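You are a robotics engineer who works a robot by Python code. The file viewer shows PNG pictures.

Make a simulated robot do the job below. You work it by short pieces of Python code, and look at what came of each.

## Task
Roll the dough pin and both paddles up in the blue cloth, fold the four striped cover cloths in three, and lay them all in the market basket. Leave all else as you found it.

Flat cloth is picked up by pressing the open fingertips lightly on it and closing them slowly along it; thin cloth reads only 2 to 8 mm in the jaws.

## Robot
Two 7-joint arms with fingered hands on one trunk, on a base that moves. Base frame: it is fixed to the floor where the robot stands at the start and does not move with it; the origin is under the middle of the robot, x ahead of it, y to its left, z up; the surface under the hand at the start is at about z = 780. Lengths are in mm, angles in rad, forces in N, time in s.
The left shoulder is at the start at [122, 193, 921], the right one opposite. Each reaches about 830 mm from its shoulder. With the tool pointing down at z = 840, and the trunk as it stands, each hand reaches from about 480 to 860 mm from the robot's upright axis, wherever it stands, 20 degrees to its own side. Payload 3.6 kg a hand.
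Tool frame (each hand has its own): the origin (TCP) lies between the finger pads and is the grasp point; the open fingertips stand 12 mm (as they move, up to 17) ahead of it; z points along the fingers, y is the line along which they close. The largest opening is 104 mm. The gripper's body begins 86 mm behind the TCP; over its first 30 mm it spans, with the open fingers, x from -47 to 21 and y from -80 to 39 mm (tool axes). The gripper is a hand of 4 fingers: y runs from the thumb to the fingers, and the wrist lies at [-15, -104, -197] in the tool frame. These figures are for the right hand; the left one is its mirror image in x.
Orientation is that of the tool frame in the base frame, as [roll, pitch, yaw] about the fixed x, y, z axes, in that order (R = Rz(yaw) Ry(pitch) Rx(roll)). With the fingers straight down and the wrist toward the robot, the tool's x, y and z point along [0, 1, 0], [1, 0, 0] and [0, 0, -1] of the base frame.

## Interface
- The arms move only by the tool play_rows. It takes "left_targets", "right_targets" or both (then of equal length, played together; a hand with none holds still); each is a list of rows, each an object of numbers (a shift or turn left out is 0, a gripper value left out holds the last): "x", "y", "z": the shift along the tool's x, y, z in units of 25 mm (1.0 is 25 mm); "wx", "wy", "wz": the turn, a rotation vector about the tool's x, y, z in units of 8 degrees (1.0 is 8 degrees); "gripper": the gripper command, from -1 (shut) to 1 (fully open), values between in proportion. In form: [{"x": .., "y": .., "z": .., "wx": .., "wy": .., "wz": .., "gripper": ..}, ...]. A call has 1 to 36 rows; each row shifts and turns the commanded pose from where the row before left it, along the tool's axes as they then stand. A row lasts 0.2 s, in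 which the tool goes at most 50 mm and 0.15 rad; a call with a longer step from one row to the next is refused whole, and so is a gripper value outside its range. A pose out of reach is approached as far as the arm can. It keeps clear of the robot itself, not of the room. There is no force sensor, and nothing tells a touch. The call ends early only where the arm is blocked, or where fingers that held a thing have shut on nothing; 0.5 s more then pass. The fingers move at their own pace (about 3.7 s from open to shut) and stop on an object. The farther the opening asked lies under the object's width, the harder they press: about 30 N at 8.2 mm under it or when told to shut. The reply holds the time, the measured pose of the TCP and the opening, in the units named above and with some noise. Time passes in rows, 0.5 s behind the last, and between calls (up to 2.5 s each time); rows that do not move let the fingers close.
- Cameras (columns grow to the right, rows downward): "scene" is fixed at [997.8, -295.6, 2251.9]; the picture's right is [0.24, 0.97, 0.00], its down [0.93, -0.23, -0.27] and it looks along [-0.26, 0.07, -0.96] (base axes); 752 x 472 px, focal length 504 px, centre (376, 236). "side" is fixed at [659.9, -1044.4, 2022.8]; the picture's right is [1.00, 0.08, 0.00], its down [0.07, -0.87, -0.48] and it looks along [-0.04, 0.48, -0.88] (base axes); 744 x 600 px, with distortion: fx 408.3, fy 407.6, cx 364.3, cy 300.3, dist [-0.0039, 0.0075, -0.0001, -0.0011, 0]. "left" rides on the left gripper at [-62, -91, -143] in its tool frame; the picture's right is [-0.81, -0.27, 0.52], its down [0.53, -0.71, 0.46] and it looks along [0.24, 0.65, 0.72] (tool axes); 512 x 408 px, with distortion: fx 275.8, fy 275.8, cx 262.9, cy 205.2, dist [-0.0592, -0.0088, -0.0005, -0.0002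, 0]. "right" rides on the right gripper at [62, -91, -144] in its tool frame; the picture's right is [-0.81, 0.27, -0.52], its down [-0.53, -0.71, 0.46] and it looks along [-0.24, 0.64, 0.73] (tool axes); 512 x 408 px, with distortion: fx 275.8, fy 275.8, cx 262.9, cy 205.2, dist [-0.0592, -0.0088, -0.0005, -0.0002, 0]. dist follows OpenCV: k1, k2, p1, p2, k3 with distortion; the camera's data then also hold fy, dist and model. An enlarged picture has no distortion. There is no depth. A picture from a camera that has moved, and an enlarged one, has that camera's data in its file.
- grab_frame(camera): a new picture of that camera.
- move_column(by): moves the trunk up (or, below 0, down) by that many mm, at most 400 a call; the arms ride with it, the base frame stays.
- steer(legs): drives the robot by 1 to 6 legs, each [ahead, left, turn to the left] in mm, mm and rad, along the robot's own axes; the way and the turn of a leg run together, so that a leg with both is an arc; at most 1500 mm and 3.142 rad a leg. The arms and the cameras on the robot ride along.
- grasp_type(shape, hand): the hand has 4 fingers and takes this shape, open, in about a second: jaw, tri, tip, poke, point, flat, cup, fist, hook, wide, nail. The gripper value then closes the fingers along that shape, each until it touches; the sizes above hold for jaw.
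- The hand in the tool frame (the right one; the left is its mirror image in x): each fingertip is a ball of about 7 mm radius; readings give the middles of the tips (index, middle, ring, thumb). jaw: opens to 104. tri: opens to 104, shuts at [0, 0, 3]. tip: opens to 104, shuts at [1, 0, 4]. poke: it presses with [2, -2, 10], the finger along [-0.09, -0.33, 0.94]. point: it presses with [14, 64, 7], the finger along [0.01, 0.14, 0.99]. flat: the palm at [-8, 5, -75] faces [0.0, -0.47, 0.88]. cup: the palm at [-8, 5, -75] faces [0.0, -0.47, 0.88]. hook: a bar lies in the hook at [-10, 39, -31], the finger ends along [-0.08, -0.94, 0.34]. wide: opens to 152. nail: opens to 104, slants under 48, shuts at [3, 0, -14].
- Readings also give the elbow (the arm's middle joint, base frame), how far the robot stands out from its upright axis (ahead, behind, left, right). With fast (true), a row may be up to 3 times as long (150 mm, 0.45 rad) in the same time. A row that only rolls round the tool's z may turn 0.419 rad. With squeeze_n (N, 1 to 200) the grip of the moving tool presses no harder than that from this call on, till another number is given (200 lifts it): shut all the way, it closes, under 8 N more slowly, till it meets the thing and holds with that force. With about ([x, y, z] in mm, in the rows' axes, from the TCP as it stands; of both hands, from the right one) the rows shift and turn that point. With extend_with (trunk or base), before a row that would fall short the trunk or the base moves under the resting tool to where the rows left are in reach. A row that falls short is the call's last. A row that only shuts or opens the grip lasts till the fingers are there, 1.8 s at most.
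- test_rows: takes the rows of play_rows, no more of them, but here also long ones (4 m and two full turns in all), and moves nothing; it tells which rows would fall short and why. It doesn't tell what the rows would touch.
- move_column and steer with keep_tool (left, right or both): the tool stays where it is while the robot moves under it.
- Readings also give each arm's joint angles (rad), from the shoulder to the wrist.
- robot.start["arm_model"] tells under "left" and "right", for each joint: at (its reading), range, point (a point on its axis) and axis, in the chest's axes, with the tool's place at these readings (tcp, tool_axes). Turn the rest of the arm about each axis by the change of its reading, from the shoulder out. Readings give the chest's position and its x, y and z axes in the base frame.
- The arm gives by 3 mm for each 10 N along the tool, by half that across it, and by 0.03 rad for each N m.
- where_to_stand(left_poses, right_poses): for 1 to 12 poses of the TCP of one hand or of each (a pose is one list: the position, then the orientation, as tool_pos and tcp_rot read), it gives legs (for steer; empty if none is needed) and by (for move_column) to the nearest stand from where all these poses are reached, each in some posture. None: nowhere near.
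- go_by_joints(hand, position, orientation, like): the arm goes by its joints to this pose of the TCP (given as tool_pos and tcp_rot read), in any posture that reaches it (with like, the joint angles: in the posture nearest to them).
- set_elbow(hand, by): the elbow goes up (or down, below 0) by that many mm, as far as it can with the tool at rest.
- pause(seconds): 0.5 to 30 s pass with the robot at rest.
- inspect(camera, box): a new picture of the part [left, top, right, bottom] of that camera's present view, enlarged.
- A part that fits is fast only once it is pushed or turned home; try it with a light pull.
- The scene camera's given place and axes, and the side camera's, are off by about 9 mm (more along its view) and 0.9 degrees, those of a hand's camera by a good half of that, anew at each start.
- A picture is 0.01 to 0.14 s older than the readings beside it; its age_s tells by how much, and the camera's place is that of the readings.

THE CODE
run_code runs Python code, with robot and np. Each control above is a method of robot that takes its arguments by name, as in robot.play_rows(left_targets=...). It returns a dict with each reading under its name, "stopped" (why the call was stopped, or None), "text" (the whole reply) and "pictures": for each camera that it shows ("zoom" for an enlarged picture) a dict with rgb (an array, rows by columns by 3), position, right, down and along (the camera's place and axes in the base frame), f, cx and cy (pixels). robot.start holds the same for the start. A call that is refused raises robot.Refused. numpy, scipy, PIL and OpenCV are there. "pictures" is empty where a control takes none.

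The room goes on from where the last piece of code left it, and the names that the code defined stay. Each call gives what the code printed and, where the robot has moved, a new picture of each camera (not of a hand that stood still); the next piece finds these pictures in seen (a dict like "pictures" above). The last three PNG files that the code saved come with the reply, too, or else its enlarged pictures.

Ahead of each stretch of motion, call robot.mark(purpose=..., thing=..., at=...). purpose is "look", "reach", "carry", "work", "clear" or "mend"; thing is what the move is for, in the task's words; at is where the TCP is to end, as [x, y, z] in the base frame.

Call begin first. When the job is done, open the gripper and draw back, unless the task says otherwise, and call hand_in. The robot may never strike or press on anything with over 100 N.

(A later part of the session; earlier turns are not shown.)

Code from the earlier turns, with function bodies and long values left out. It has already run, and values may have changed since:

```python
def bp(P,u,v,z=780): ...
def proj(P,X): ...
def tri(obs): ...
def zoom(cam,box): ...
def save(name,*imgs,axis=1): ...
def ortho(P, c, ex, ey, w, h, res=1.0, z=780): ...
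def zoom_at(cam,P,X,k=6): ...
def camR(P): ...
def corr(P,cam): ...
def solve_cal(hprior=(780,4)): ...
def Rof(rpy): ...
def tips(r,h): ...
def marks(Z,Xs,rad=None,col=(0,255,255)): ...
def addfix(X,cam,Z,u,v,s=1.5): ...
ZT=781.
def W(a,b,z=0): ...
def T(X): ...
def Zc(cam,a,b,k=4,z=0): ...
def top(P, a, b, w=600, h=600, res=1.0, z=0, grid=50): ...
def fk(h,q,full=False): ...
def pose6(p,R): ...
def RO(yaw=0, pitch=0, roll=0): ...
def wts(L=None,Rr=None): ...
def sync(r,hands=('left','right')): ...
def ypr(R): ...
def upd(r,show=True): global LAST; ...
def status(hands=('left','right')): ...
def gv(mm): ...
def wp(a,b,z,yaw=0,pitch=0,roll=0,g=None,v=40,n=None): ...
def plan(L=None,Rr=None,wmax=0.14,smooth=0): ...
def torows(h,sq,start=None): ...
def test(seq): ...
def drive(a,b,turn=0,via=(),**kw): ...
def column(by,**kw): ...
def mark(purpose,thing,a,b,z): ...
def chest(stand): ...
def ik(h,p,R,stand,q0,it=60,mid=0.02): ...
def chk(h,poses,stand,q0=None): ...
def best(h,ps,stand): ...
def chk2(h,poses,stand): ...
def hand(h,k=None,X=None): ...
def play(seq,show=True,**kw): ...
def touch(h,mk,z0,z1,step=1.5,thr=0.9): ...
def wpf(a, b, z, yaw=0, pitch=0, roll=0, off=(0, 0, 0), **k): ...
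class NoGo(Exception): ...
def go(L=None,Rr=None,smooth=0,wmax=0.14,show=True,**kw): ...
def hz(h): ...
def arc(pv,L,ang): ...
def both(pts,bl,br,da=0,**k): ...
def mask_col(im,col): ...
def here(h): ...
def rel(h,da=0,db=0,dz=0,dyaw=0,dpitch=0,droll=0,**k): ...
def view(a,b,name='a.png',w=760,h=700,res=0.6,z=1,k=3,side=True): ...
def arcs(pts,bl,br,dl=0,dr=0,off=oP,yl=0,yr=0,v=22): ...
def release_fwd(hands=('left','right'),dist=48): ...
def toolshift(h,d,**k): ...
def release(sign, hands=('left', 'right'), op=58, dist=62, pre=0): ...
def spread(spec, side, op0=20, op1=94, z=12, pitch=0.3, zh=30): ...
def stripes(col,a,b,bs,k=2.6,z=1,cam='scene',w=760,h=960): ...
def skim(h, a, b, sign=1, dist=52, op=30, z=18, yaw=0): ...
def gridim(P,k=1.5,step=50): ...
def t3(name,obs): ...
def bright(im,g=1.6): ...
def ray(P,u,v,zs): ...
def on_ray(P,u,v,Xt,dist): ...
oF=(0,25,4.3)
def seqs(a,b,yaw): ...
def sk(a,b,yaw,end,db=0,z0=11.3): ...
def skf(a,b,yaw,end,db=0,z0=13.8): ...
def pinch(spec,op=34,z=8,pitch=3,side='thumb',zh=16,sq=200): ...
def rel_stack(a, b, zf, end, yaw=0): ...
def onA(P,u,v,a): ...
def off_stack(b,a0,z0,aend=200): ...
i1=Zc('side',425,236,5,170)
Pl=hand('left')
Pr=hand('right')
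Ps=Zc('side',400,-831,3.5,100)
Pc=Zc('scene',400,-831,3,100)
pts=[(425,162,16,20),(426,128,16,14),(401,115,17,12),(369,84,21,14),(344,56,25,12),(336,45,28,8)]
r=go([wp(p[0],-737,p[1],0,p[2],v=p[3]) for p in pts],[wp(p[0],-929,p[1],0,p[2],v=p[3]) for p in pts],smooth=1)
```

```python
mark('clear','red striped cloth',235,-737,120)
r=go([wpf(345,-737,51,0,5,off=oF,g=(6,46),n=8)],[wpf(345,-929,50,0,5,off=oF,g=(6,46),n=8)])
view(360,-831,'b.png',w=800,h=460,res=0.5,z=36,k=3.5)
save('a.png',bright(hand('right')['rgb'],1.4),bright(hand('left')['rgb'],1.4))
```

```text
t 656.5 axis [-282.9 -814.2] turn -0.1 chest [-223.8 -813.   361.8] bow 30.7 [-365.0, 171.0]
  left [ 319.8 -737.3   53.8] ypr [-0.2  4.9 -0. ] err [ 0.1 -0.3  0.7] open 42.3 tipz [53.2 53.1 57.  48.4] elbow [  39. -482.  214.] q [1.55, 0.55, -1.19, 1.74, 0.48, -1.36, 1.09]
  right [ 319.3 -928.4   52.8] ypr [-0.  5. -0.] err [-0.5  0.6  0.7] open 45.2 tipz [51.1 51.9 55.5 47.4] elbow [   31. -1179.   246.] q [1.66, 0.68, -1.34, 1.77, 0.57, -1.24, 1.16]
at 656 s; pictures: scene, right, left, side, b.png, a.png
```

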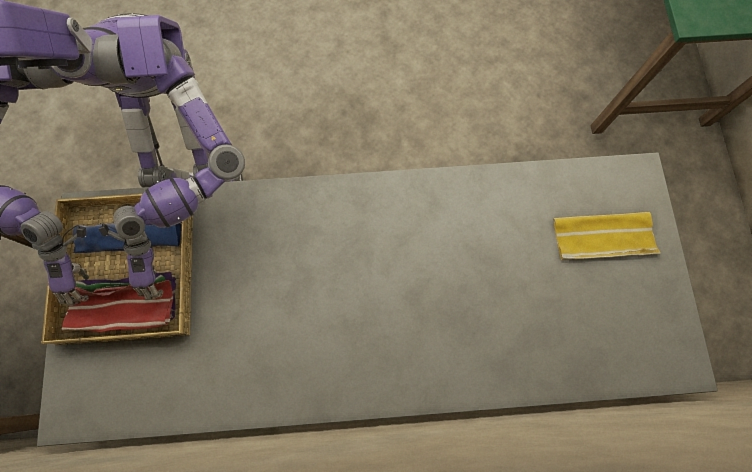

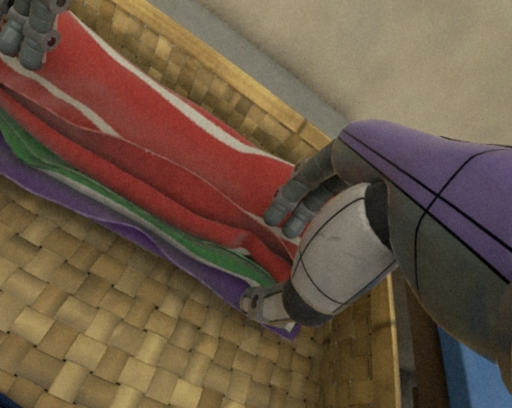

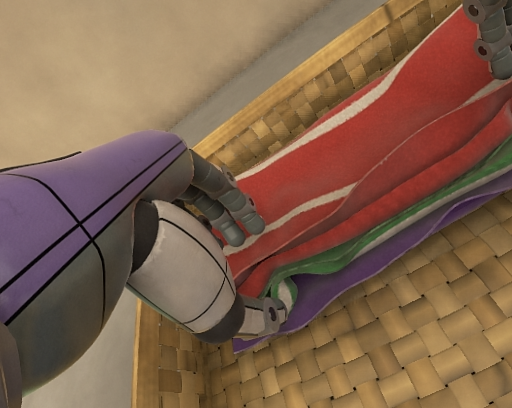

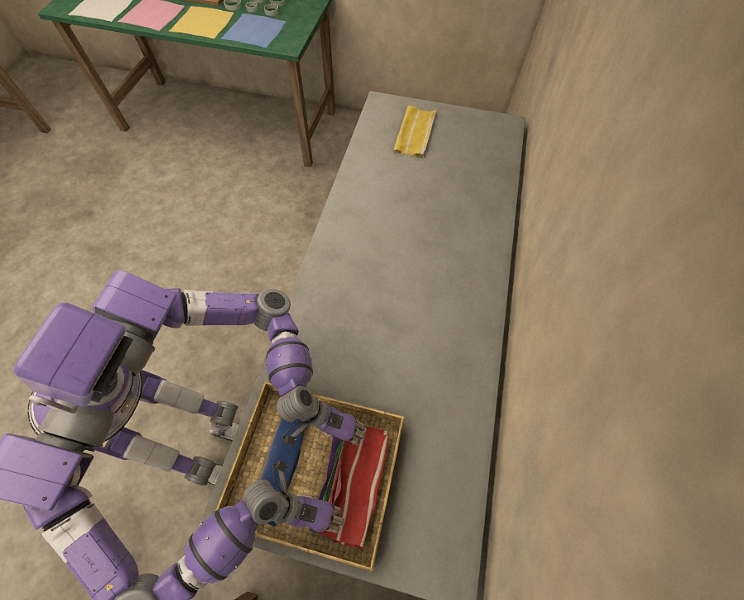

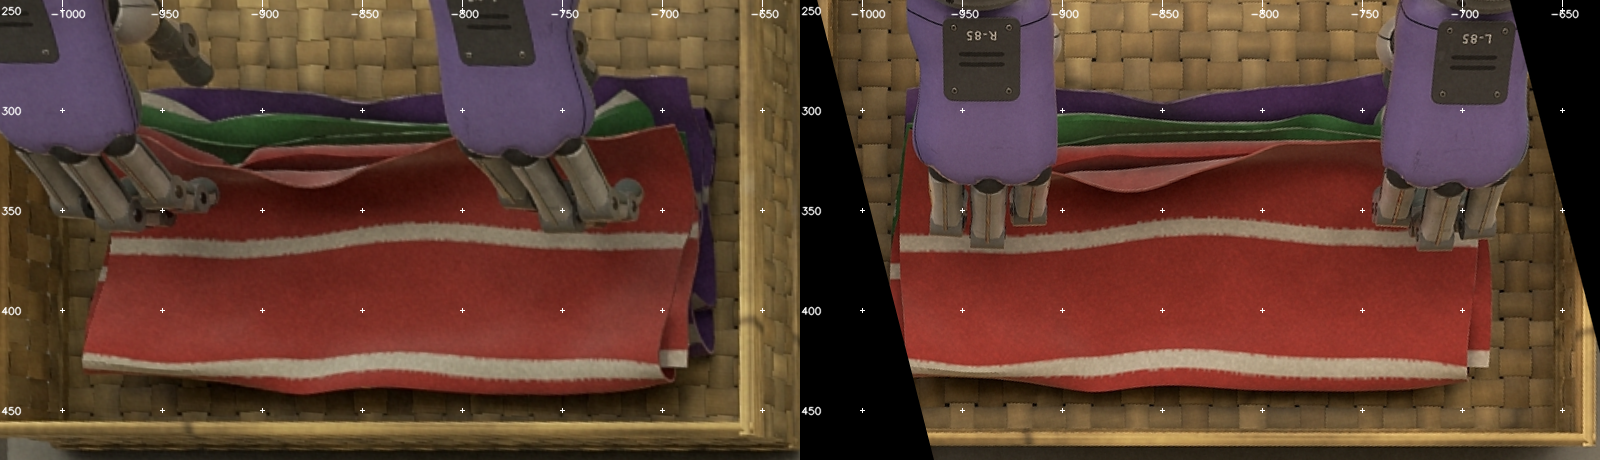

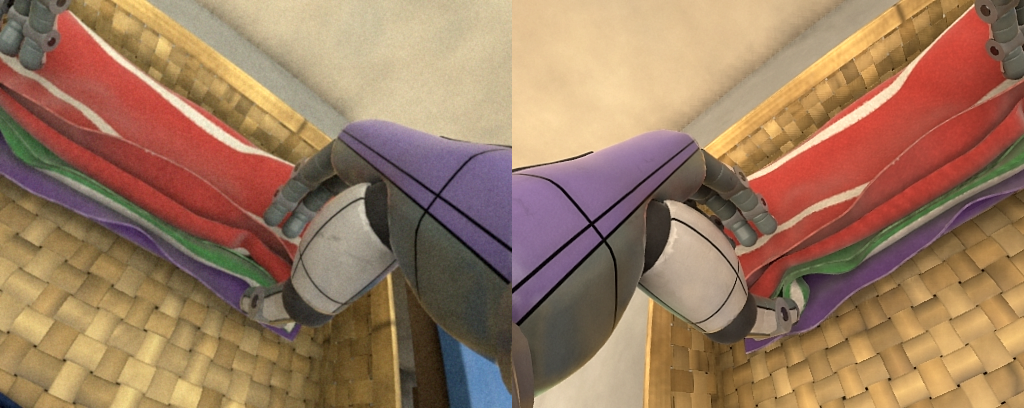

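```python
def off2(b0,b1,aend=212):
    return [wpf(340,b0+(b1-b0)*0.7,49,0,-1,off=oF,v=8),wpf(326,b1,47.5,0,-3,off=oF,v=7),wpf(302,b1,48,0,-3,off=oF,v=8),wpf(284,b1,60,0,-3,off=oF,v=10),wp(238,b1,104,0,2,v=22),wp(aend,b1,122,0,4.5,g=46,v=20)]
r=go(off2(-737,-724),off2(-929,-905),smooth=1)
view(350,-831,'b.png',w=800,h=460,res=0.5,z=36,k=3.5)
save('a.png',bright(hand('right')['rgb'],1.4),bright(hand('left')['rgb'],1.4))
view(262,617,'c.png',w=800,h=460,res=0.5,z=4,k=4)
```

```text
t 660.3 axis [-282.9 -814.2] turn -0.1 chest [-223.8 -812.9  361.5] bow 30.7 [-365.0, 171.0]
  left [ 211.6 -724.3  122.4] ypr [-0.1  4.5 -0.3] err [-0.4 -0.3  0.4] open 42.6 tipz [121.6 121.4 125.2 116.8] elbow [  21. -438.  235.] q [1.58, 0.71, -1.14, 2.24, 0.58, -1.68, 1.26]
  right [ 211.7 -905.1  122.6] ypr [-0.2  4.4 -0. ] err [-0.3 -0.1  0.6] open 45.2 tipz [120.6 121.3 125.  117.5] elbow [   25. -1197.   266.] q [1.72, 0.75, -1.29, 2.24, 0.64, -1.62, 1.35]
at 660 s; pictures: scene, right, left, side, b.png, a.png, c.png
```

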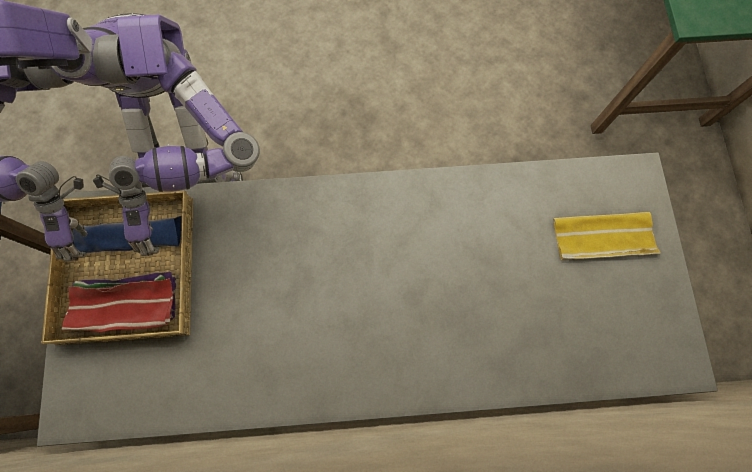

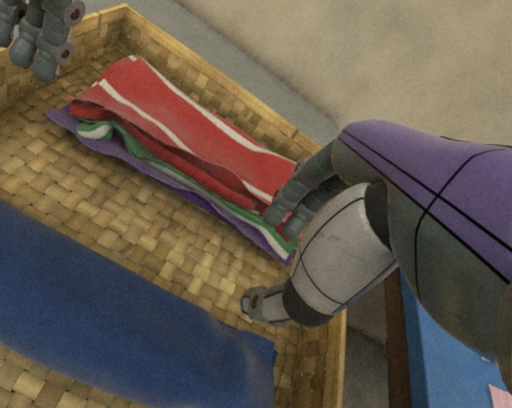

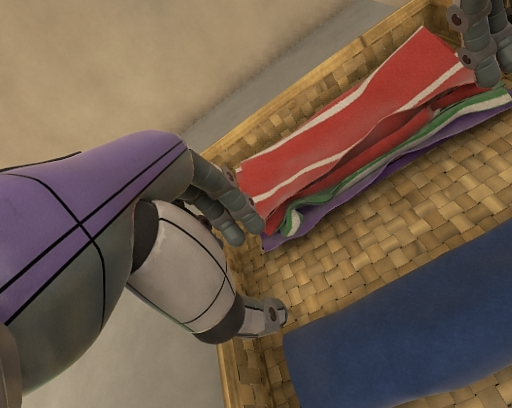

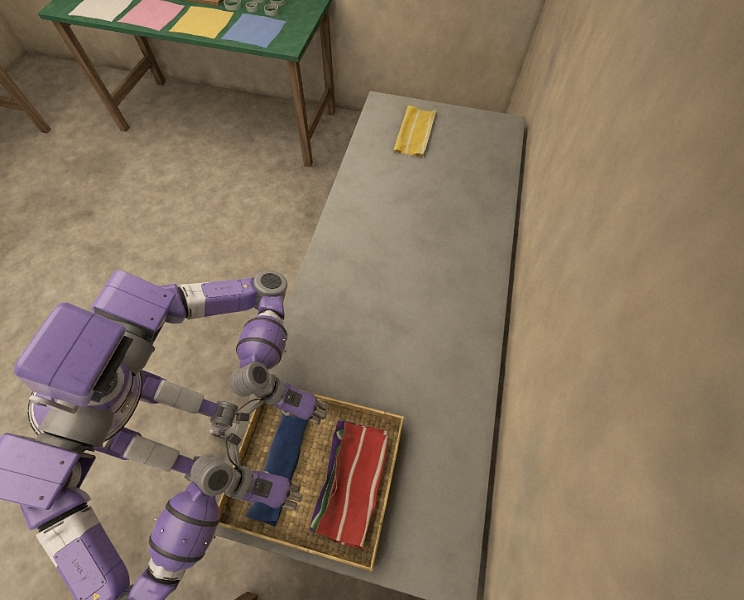

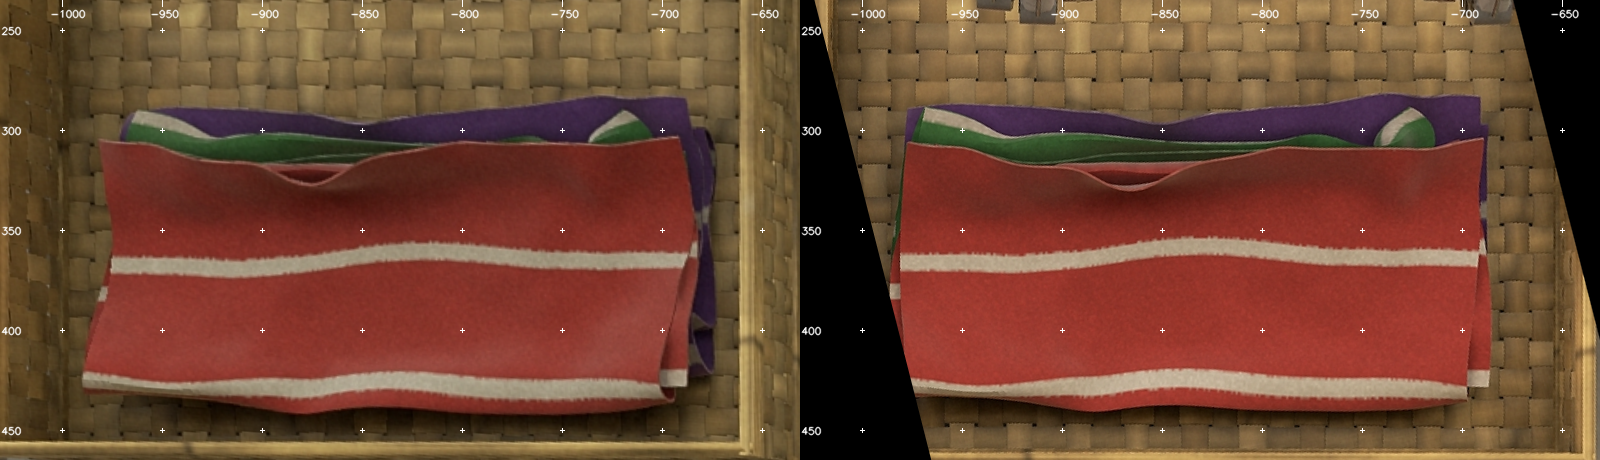

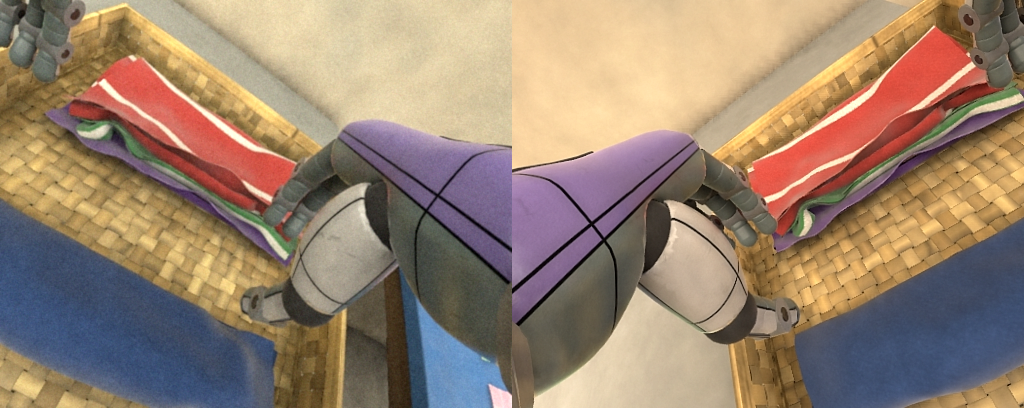

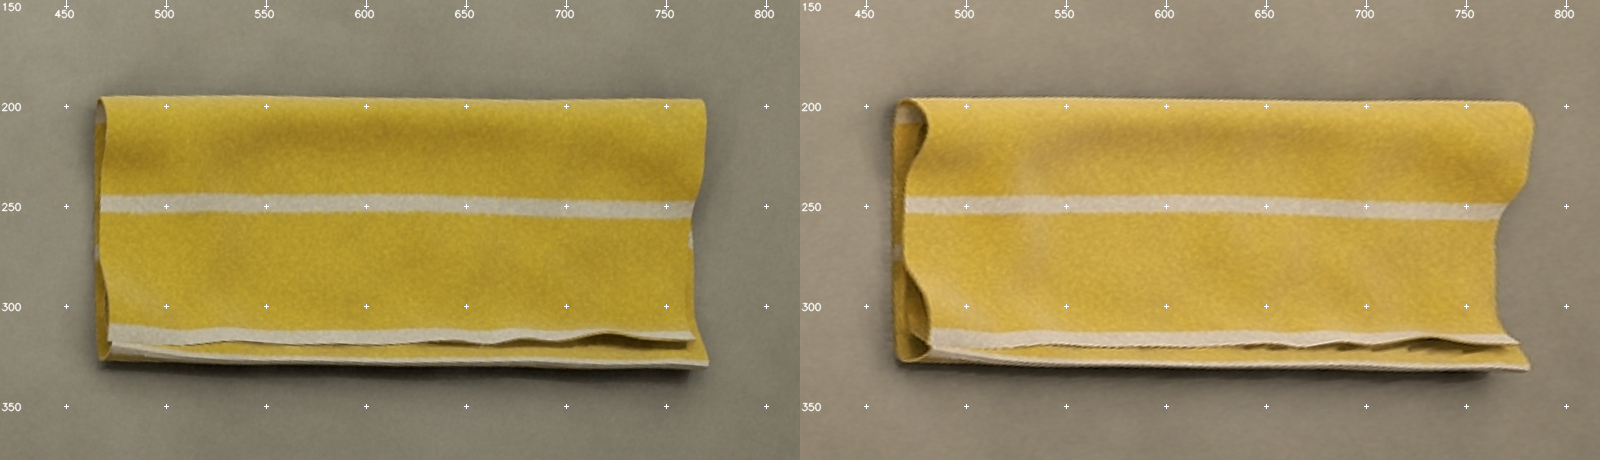

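```python
save('a.png',bright(Zc('side',262,470,14,5)['rgb'],1.3),bright(Zc('scene',262,470,10,5)['rgb'],1.3))
Ps=Zc('side',370,-980,8,25)
save('b.png',bright(Ps['rgb'],1.4),bright(Zc('scene',360,-700,8,25)['rgb'],1.4))
```

```text
at 660 s; pictures: a.png, b.png
```

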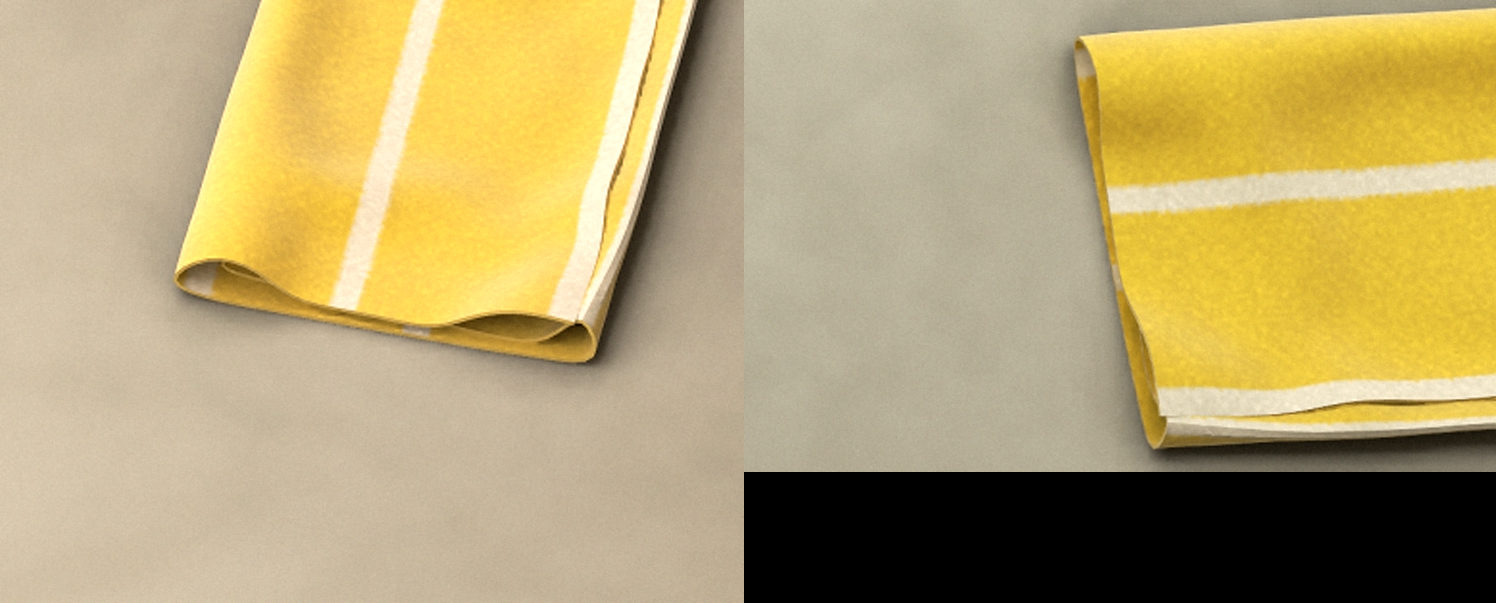

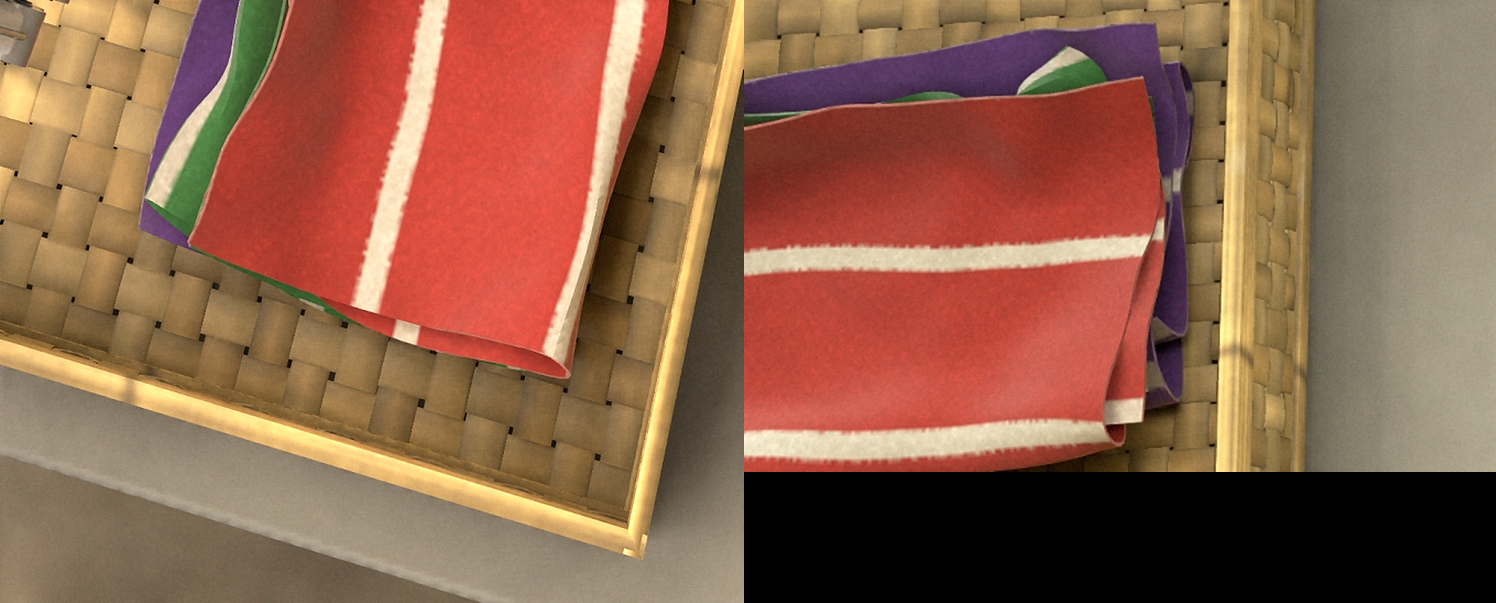

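```python
mark('reach','yellow striped cloth',221,712,8)
drive(-288,582,0)
r=go([wp(220,712,42,0,4.5,g=46,v=24)],[wp(218,522,42,0,4.5,g=46,v=24)])
Pl=hand('left');Pr=hand('right')
save('a.png',top(Pr,230,550,700,330,0.33,z=5,grid=25),top(Pl,230,685,700,330,0.33,z=5,grid=25))
```

```text
t 672.3 axis [-275.4  560.8] turn -1.0 chest [-213.3  559.   361.5] bow 30.7 [-365.0, 171.0]
  left [223.8 640.6 122.1] ypr [-1.1  4.4 -0.3] err [0. 0. 0.] open 42.6 tipz [121.2 121.1 124.9 116.5] elbow [ 38. 930. 235.] q [1.58, 0.71, -1.14, 2.24, 0.59, -1.68, 1.26]
  right [220.8 459.7 122.4] ypr [-1.   4.2 -0.1] err [0. 0. 0.] open 45.2 tipz [120.3 121.1 124.8 117.4] elbow [ 30. 170. 266.] q [1.72, 0.74, -1.29, 2.24, 0.64, -1.62, 1.35]
t 673.8 axis [-275.3  560.6] turn -1.0 chest [-213.3  558.3  361.8] bow 30.7 [-365.0, 171.0]
  left [219.3 711.6  42.1] ypr [-0.1  4.3 -0.1] err [-0.7 -0.4  0.1] open 42.6 tipz [41.1 41.  44.9 36.6] elbow [-30. 986. 223.] q [1.37, 0.95, -1.17, 2.23, 0.44, -1.38, 1.24]
  right [217.7 521.4  41.7] ypr [-0.   4.7 -0.1] err [-0.3 -0.6 -0.3] open 45.2 tipz [39.9 40.6 44.3 36.5] elbow [ 44. 222. 217.] q [1.6, 0.55, -1.44, 2.09, 0.4, -1.58, 1.44]
at 674 s; pictures: scene, right, left, side, a.png
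```

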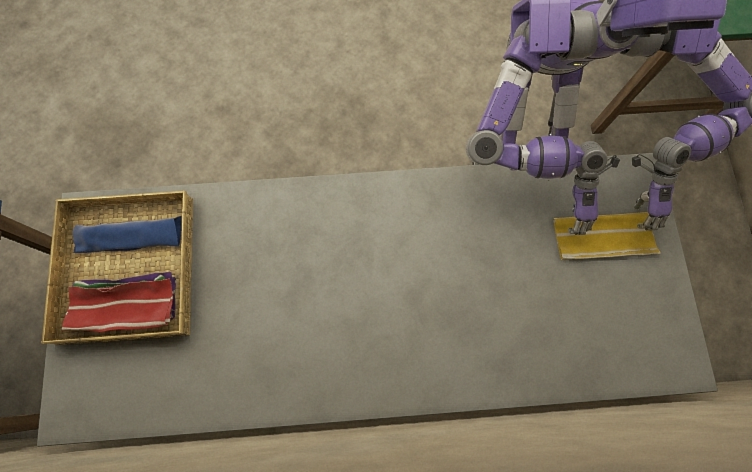

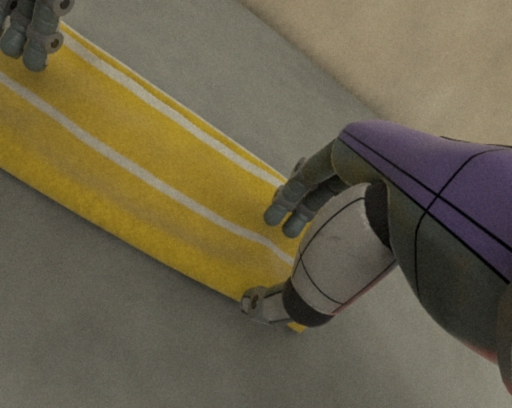

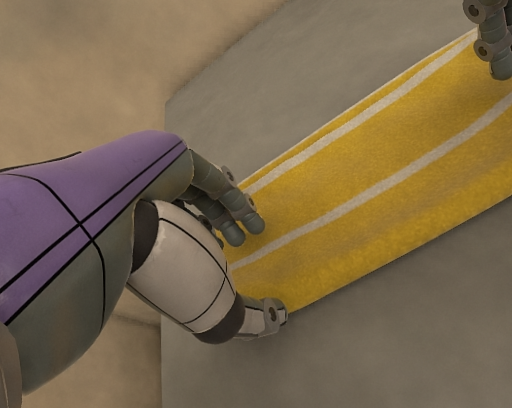

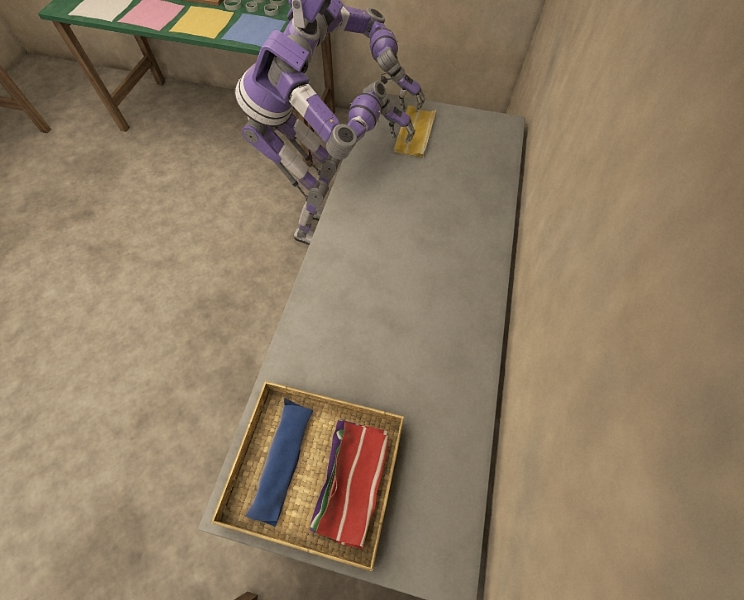

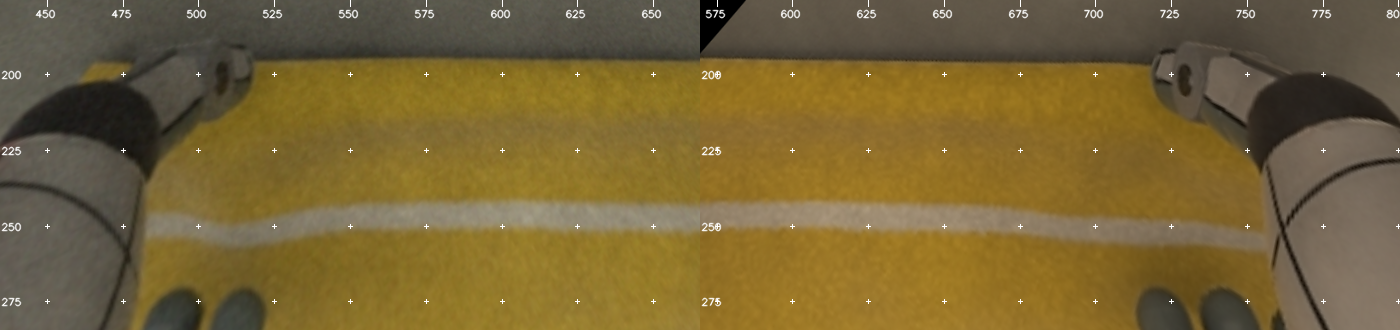

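```python
r=pinch({'left':(196,711,0),'right':(194.5,521,0)},op=48,z=8,pitch=4.5,side='thumb',zh=20)
mark('carry','yellow striped cloth',334,-737,56)
r=go([rel('left',0,0,12,v=6),rel('left',7,0,50,0,3,v=13)],[rel('right',0,0,12,v=6),rel('right',8,0,50,0,3,v=13)])
print(r['left_fingertips'],r['right_fingertips'])
save('a.png',hz('right'),hz('left'),bright(Zc('side',270,560,8,30)['rgb'],1.3))
```

```text
t 678.8 axis [-275.3  560.6] turn -1.0 chest [-213.9  558.1  360.9] bow 30.7 [-365.0, 171.0]
  left [243.4 708.8  10.7] ypr [-0.2  4.5 -0.2] err [-0.1 -2.2  1.7] open 7.5 tipz [ 8.6  7.9 10.3  9.5] elbow [-22. 974. 211.] q [1.35, 0.9, -1.2, 2.09, 0.39, -1.28, 1.22]
  right [242.1 520.2  10.7] ypr [-0.1  4.8  0.1] err [ 0.1 -0.8  1.7] open 8.7 tipz [ 9.   8.9 11.1 10.4] elbow [ 43. 227. 208.] q [1.57, 0.53, -1.47, 1.96, 0.36, -1.46, 1.42]
left [[-1.8, 10.0, 2.9], [12.3, 11.2, 3.7], [28.2, 7.1, 0.9], [2.7, -3.3, 0.9]]
right [[7.0, 11.4, 2.7], [-11.5, 11.0, 2.7], [-27.6, 7.8, 0.2], [1.6, -3.1, 0.0]]
t 680.3 axis [-275.3  560.7] turn -1.0 chest [-213.4  558.6  361.9] bow 30.7 [-365.0, 171.0]
  left [250.5 710.7  59.1] ypr [-0.1  7.6 -0. ] err [ 0.  -0.3  0.1] open 4.9 tipz [57.4 56.6 58.9 59.9] elbow [-17. 980. 229.] q [1.43, 0.92, -1.17, 2.17, 0.44, -1.35, 1.22]
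  right [251.  520.5  59.1] ypr [ 0.1  7.3 -0.2] err [ 1.  -0.5  0.1] open 5.2 tipz [56.1 56.5 60.3 58.4] elbow [ 51. 226. 226.] q [1.63, 0.54, -1.41, 2.02, 0.4, -1.53, 1.39]
[[-7.3, 8.6, 2.9], [10.7, 10.4, 3.9], [28.3, 4.2, 0.8], [1.1, -3.2, -1.2]] [[5.8, 11.7, 4.5], [-12.0, 9.8, 3.9], [-27.4, 6.4, -0.3], [2.0, -2.3, 0.4]]
at 680 s; pictures: scene, right, left, side, a.png
```

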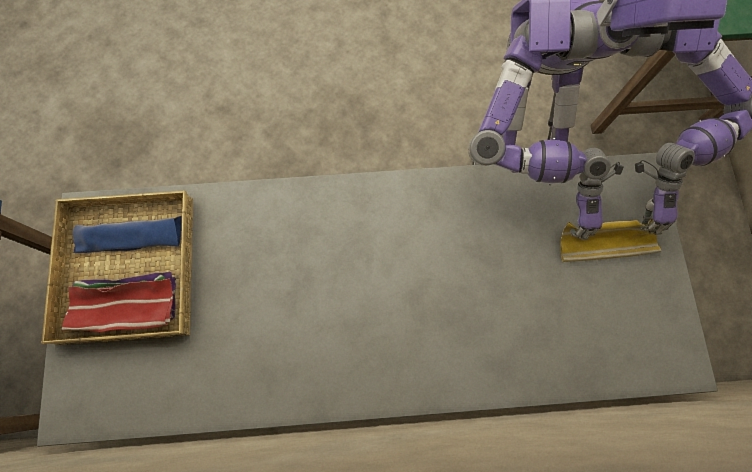

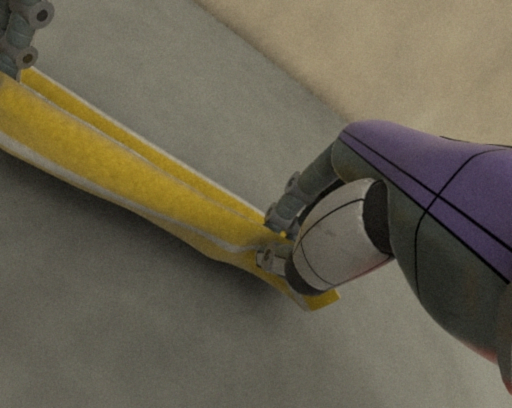

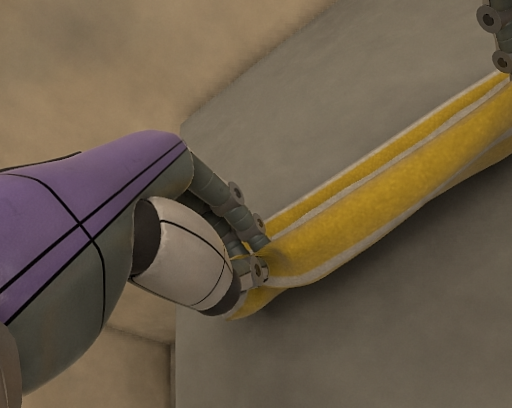

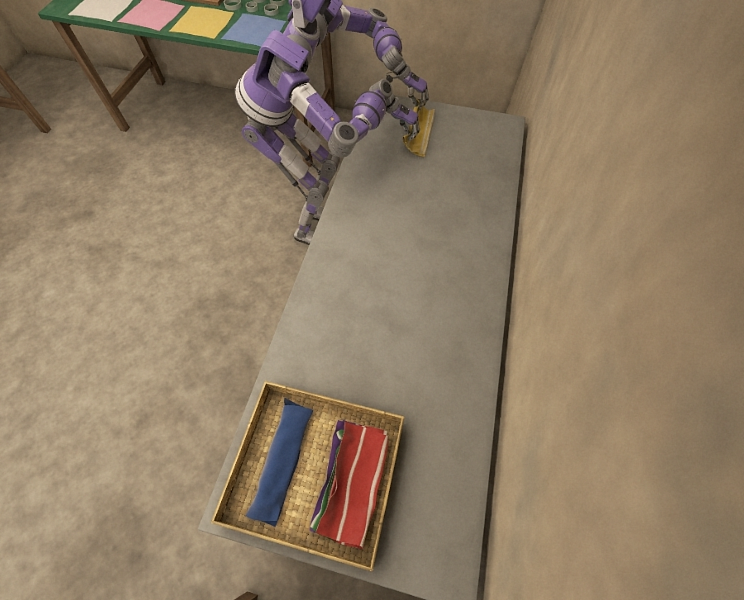

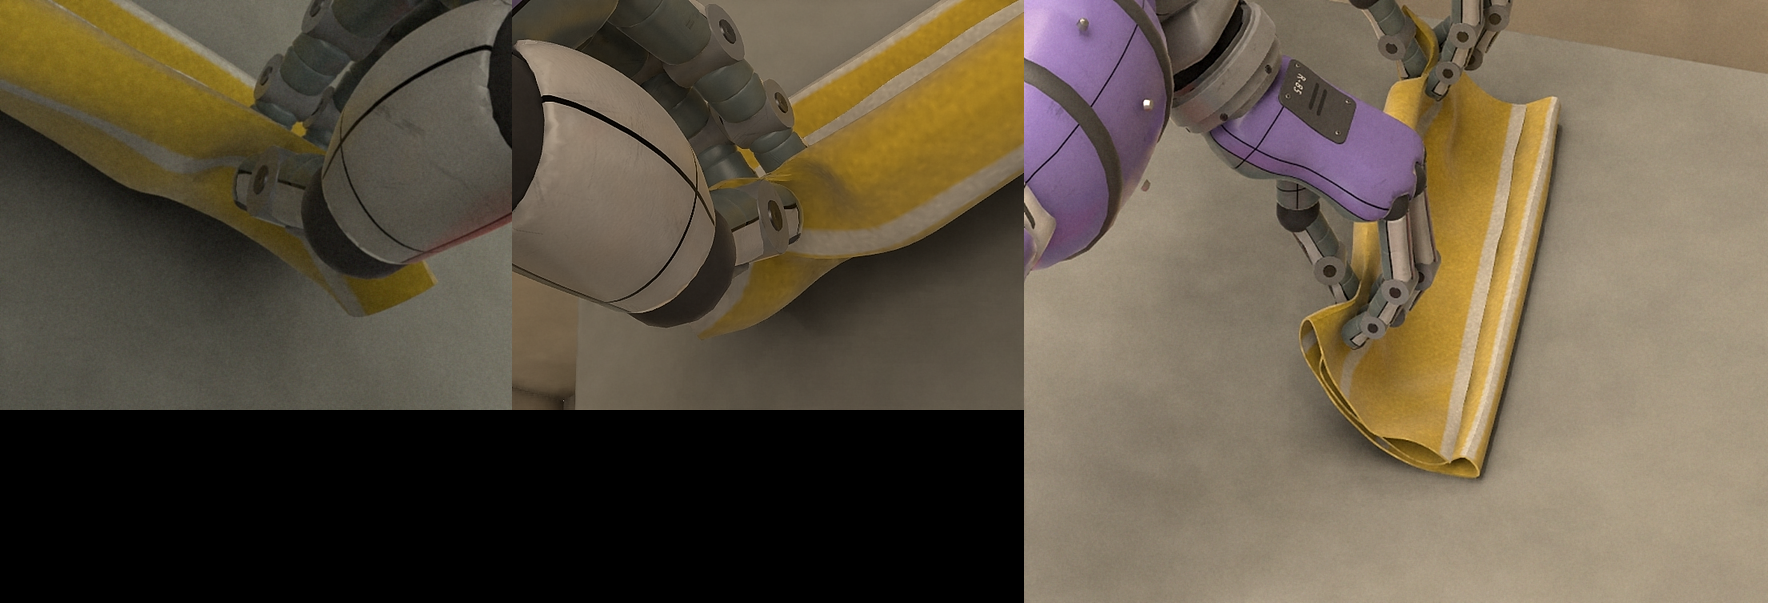

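```python
r=go([wp(282,711,124,0,11,v=16),wp(335,690,186,-0.5,14,v=22),wp(429,643.8,210,-1,15,v=26)],[wp(281.5,520.6,124,0,11,v=16),wp(333.5,499.5,186,-0.5,14,v=22),wp(425.7,453.2,210,-1,15,v=26)],smooth=2)
save('a.png',bright(hand('right')['rgb'],1.3),bright(hand('left')['rgb'],1.3),bright(Zc('side',425,460,8,170)['rgb'],1.3))
```

```text
t 683.8 axis [-275.3  560.7] turn -1.0 chest [-213.4  558.6  361.5] bow 30.7 [-365.0, 171.0]
  left [428.9 643.6 210.1] ypr [-1.3 15.  -0.2] err [-0.1 -0.2  0.1] open 4.9 tipz [209.3 209.  211.6 210.4] elbow [ 92. 868. 291.] q [1.85, 0.49, -1.1, 1.5, 0.6, -1.3, 0.9]
  right [425.8 453.  210.2] ypr [-1.  15.1 -0.1] err [ 0.1 -0.2  0.2] open 4.1 tipz [209.4 209.  211.7 208.8] elbow [ 81. 234. 310.] q [1.93, 0.5, -1.23, 1.5, 0.65, -1.26, 0.97]
at 684 s; pictures: scene, right, left, side, a.png
```

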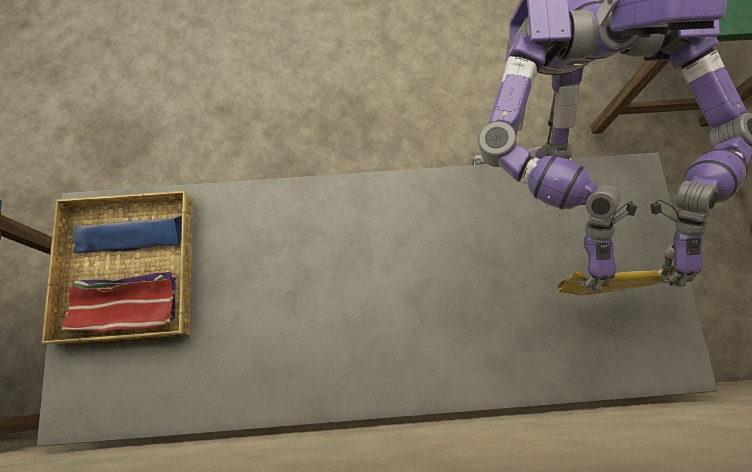

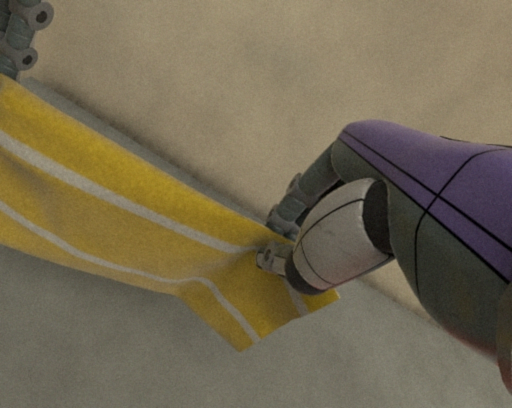

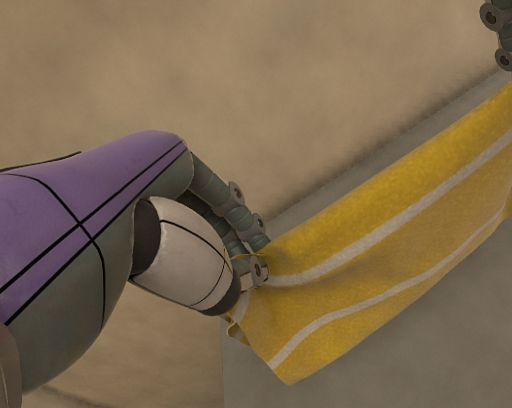

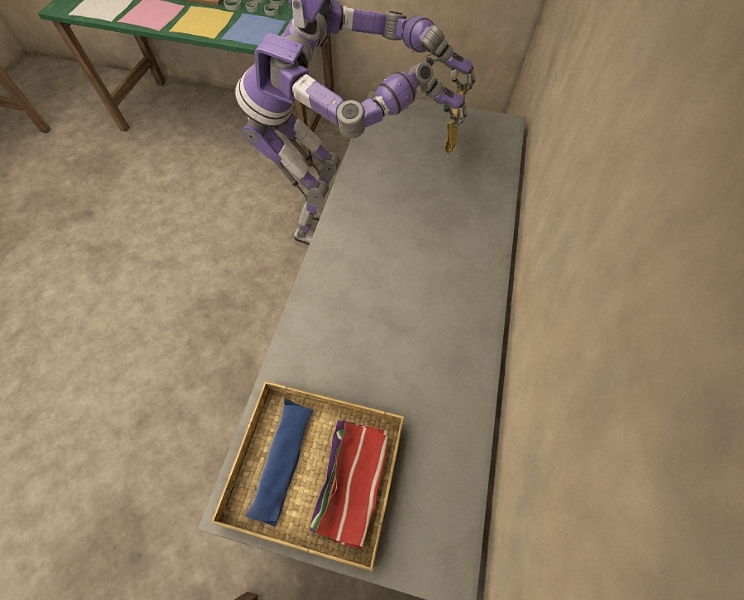

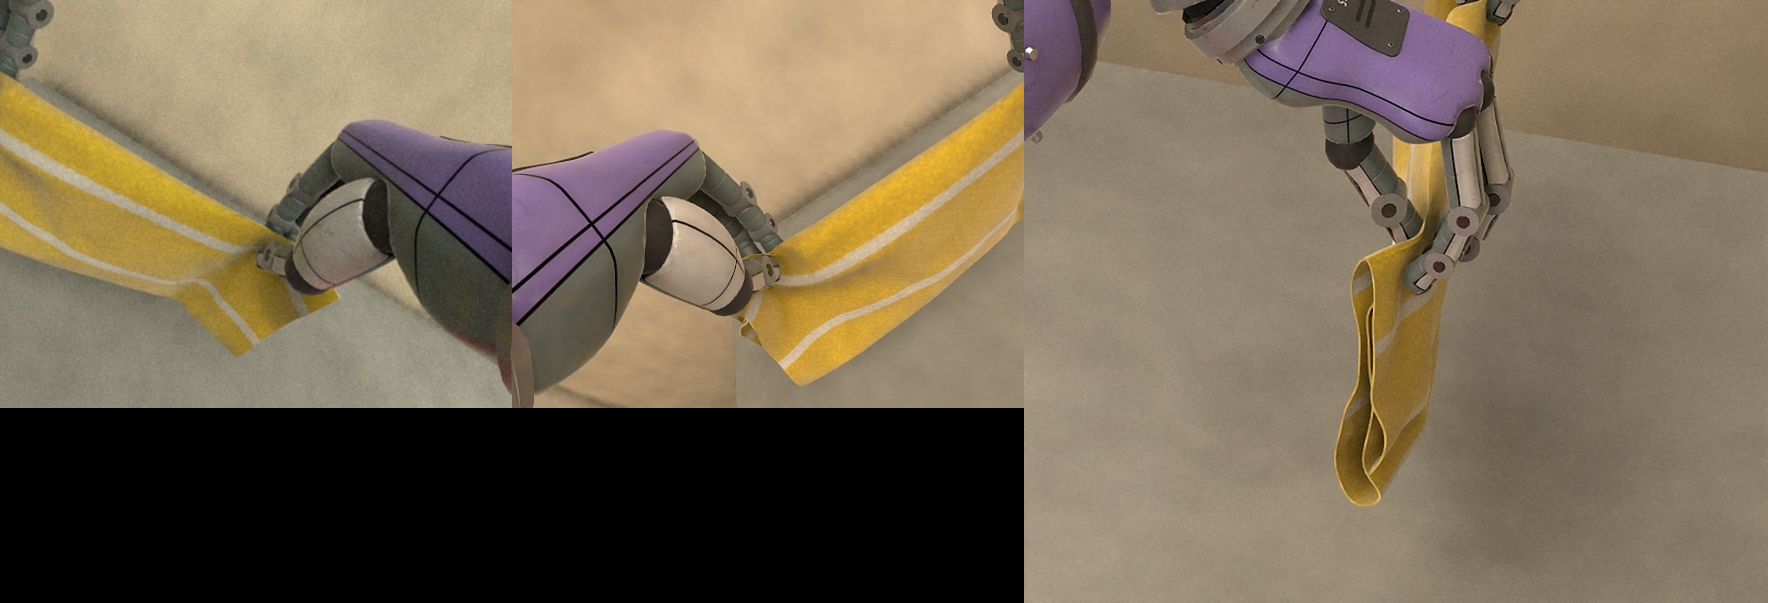

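```python
Ps=Zc('side',420,420,14,165)
Pz=corr(zoom('left',[190,270,310,366]),'left')
Pz2=corr(zoom('right',[240,220,380,332]),'right')
save('a.png',bright(Ps['rgb'],1.3),bright(Zc('scene',425,420,10,170)['rgb'],1.3))
save('b.png',bright(Pz['rgb'],1.5),bright(Pz2['rgb'],1.5))
Ps=Zc('side',425,460,8,170)
def onB(P,u,v,b):
    X0=T(bp(P,u,v,ZT+0)); X1=T(bp(P,u,v,ZT+100)); s=(b-X0[1])/(X1[1]-X0[1]); return X0+(X1-X0)*s
for n,(u,v) in dict(top=(1362,260),inner=(1372,305),flap=(1370,472),bot=(1362,505)).items(): print(n,onB(Ps,u-1024,v,400).round())
Pr=hand('right')
t3('bottom right',[(Ps,1362-1024,505),(Pr,240,352)]); t3('top right',[(Ps,1362-1024,260),(Pr,339,296)])
```

```text
top [402. 400. 235.]
inner [411. 400. 213.]
flap [428. 400. 119.]
bot [428. 400.  99.]
bottom right [423.9 403.9  93.1] [np.float64(4.363779450802463), np.float64(4.36377945080239)]
top right [403.1 413.3 226.3] [np.float64(1.3448759724588046), np.float64(1.344875972459021)]
at 685 s; pictures: a.png, b.png
```

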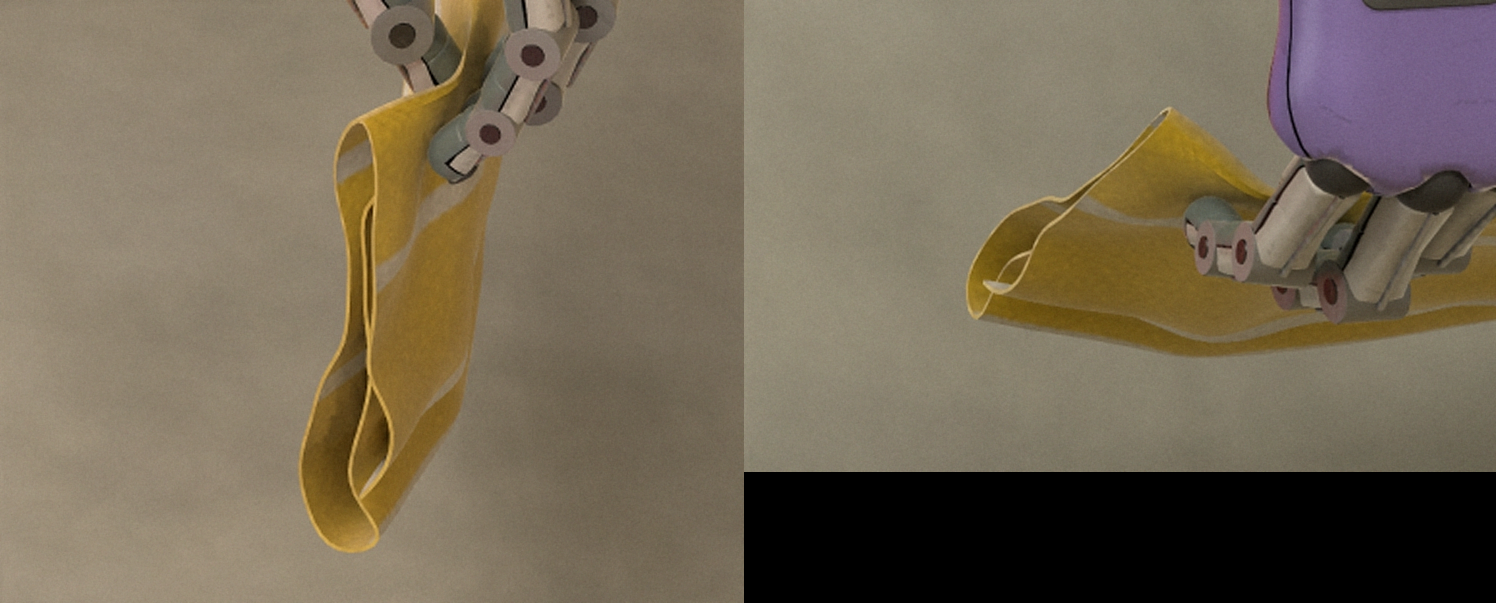

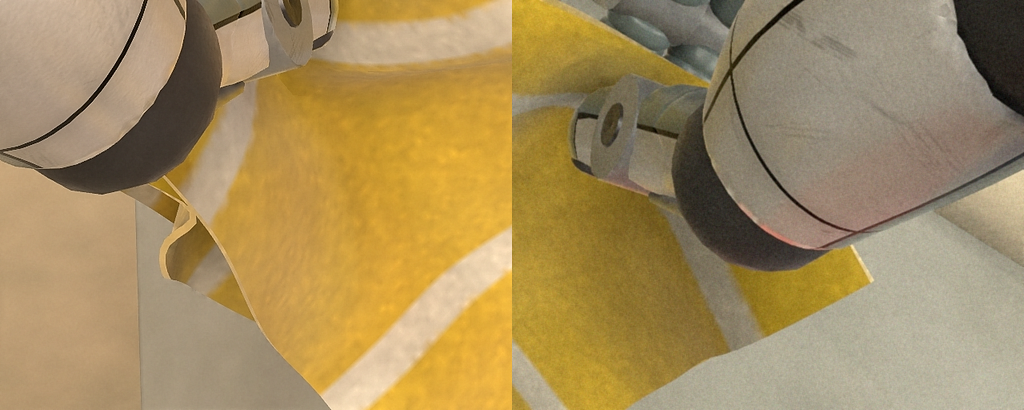

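```python
r=drive(-283,-822,0)
Pl=hand('left');Pr=hand('right');Ps=Zc('side',400,-831,3.5,100);Pc=Zc('scene',400,-831,3,100)
save('a.png',Ps,Pc)
save('b.png',bright(Pr['rgb'],1.4),bright(Pl['rgb'],1.4))
```

```text
t 697.4 axis [-281.4 -825.7] turn -0.1 chest [-224.  -825.5  361.5] bow 30.7 [-365.0, 171.0]
  left [ 416.8 -730.   209.8] ypr [-0.2 15.  -0.2] err [0. 0. 0.] open 4.9 tipz [209.  208.7 211.3 210.1] elbow [  76. -511.  291.] q [1.85, 0.49, -1.1, 1.5, 0.6, -1.3, 0.9]
  right [ 417.1 -920.6  210.4] ypr [-0.  15.2 -0.1] err [0. 0. 0.] open 4.1 tipz [209.6 209.2 211.9 209. ] elbow [   76. -1145.   310.] q [1.93, 0.5, -1.23, 1.5, 0.65, -1.26, 0.97]
at 697 s; pictures: scene, right, left, side, a.png, b.png
```

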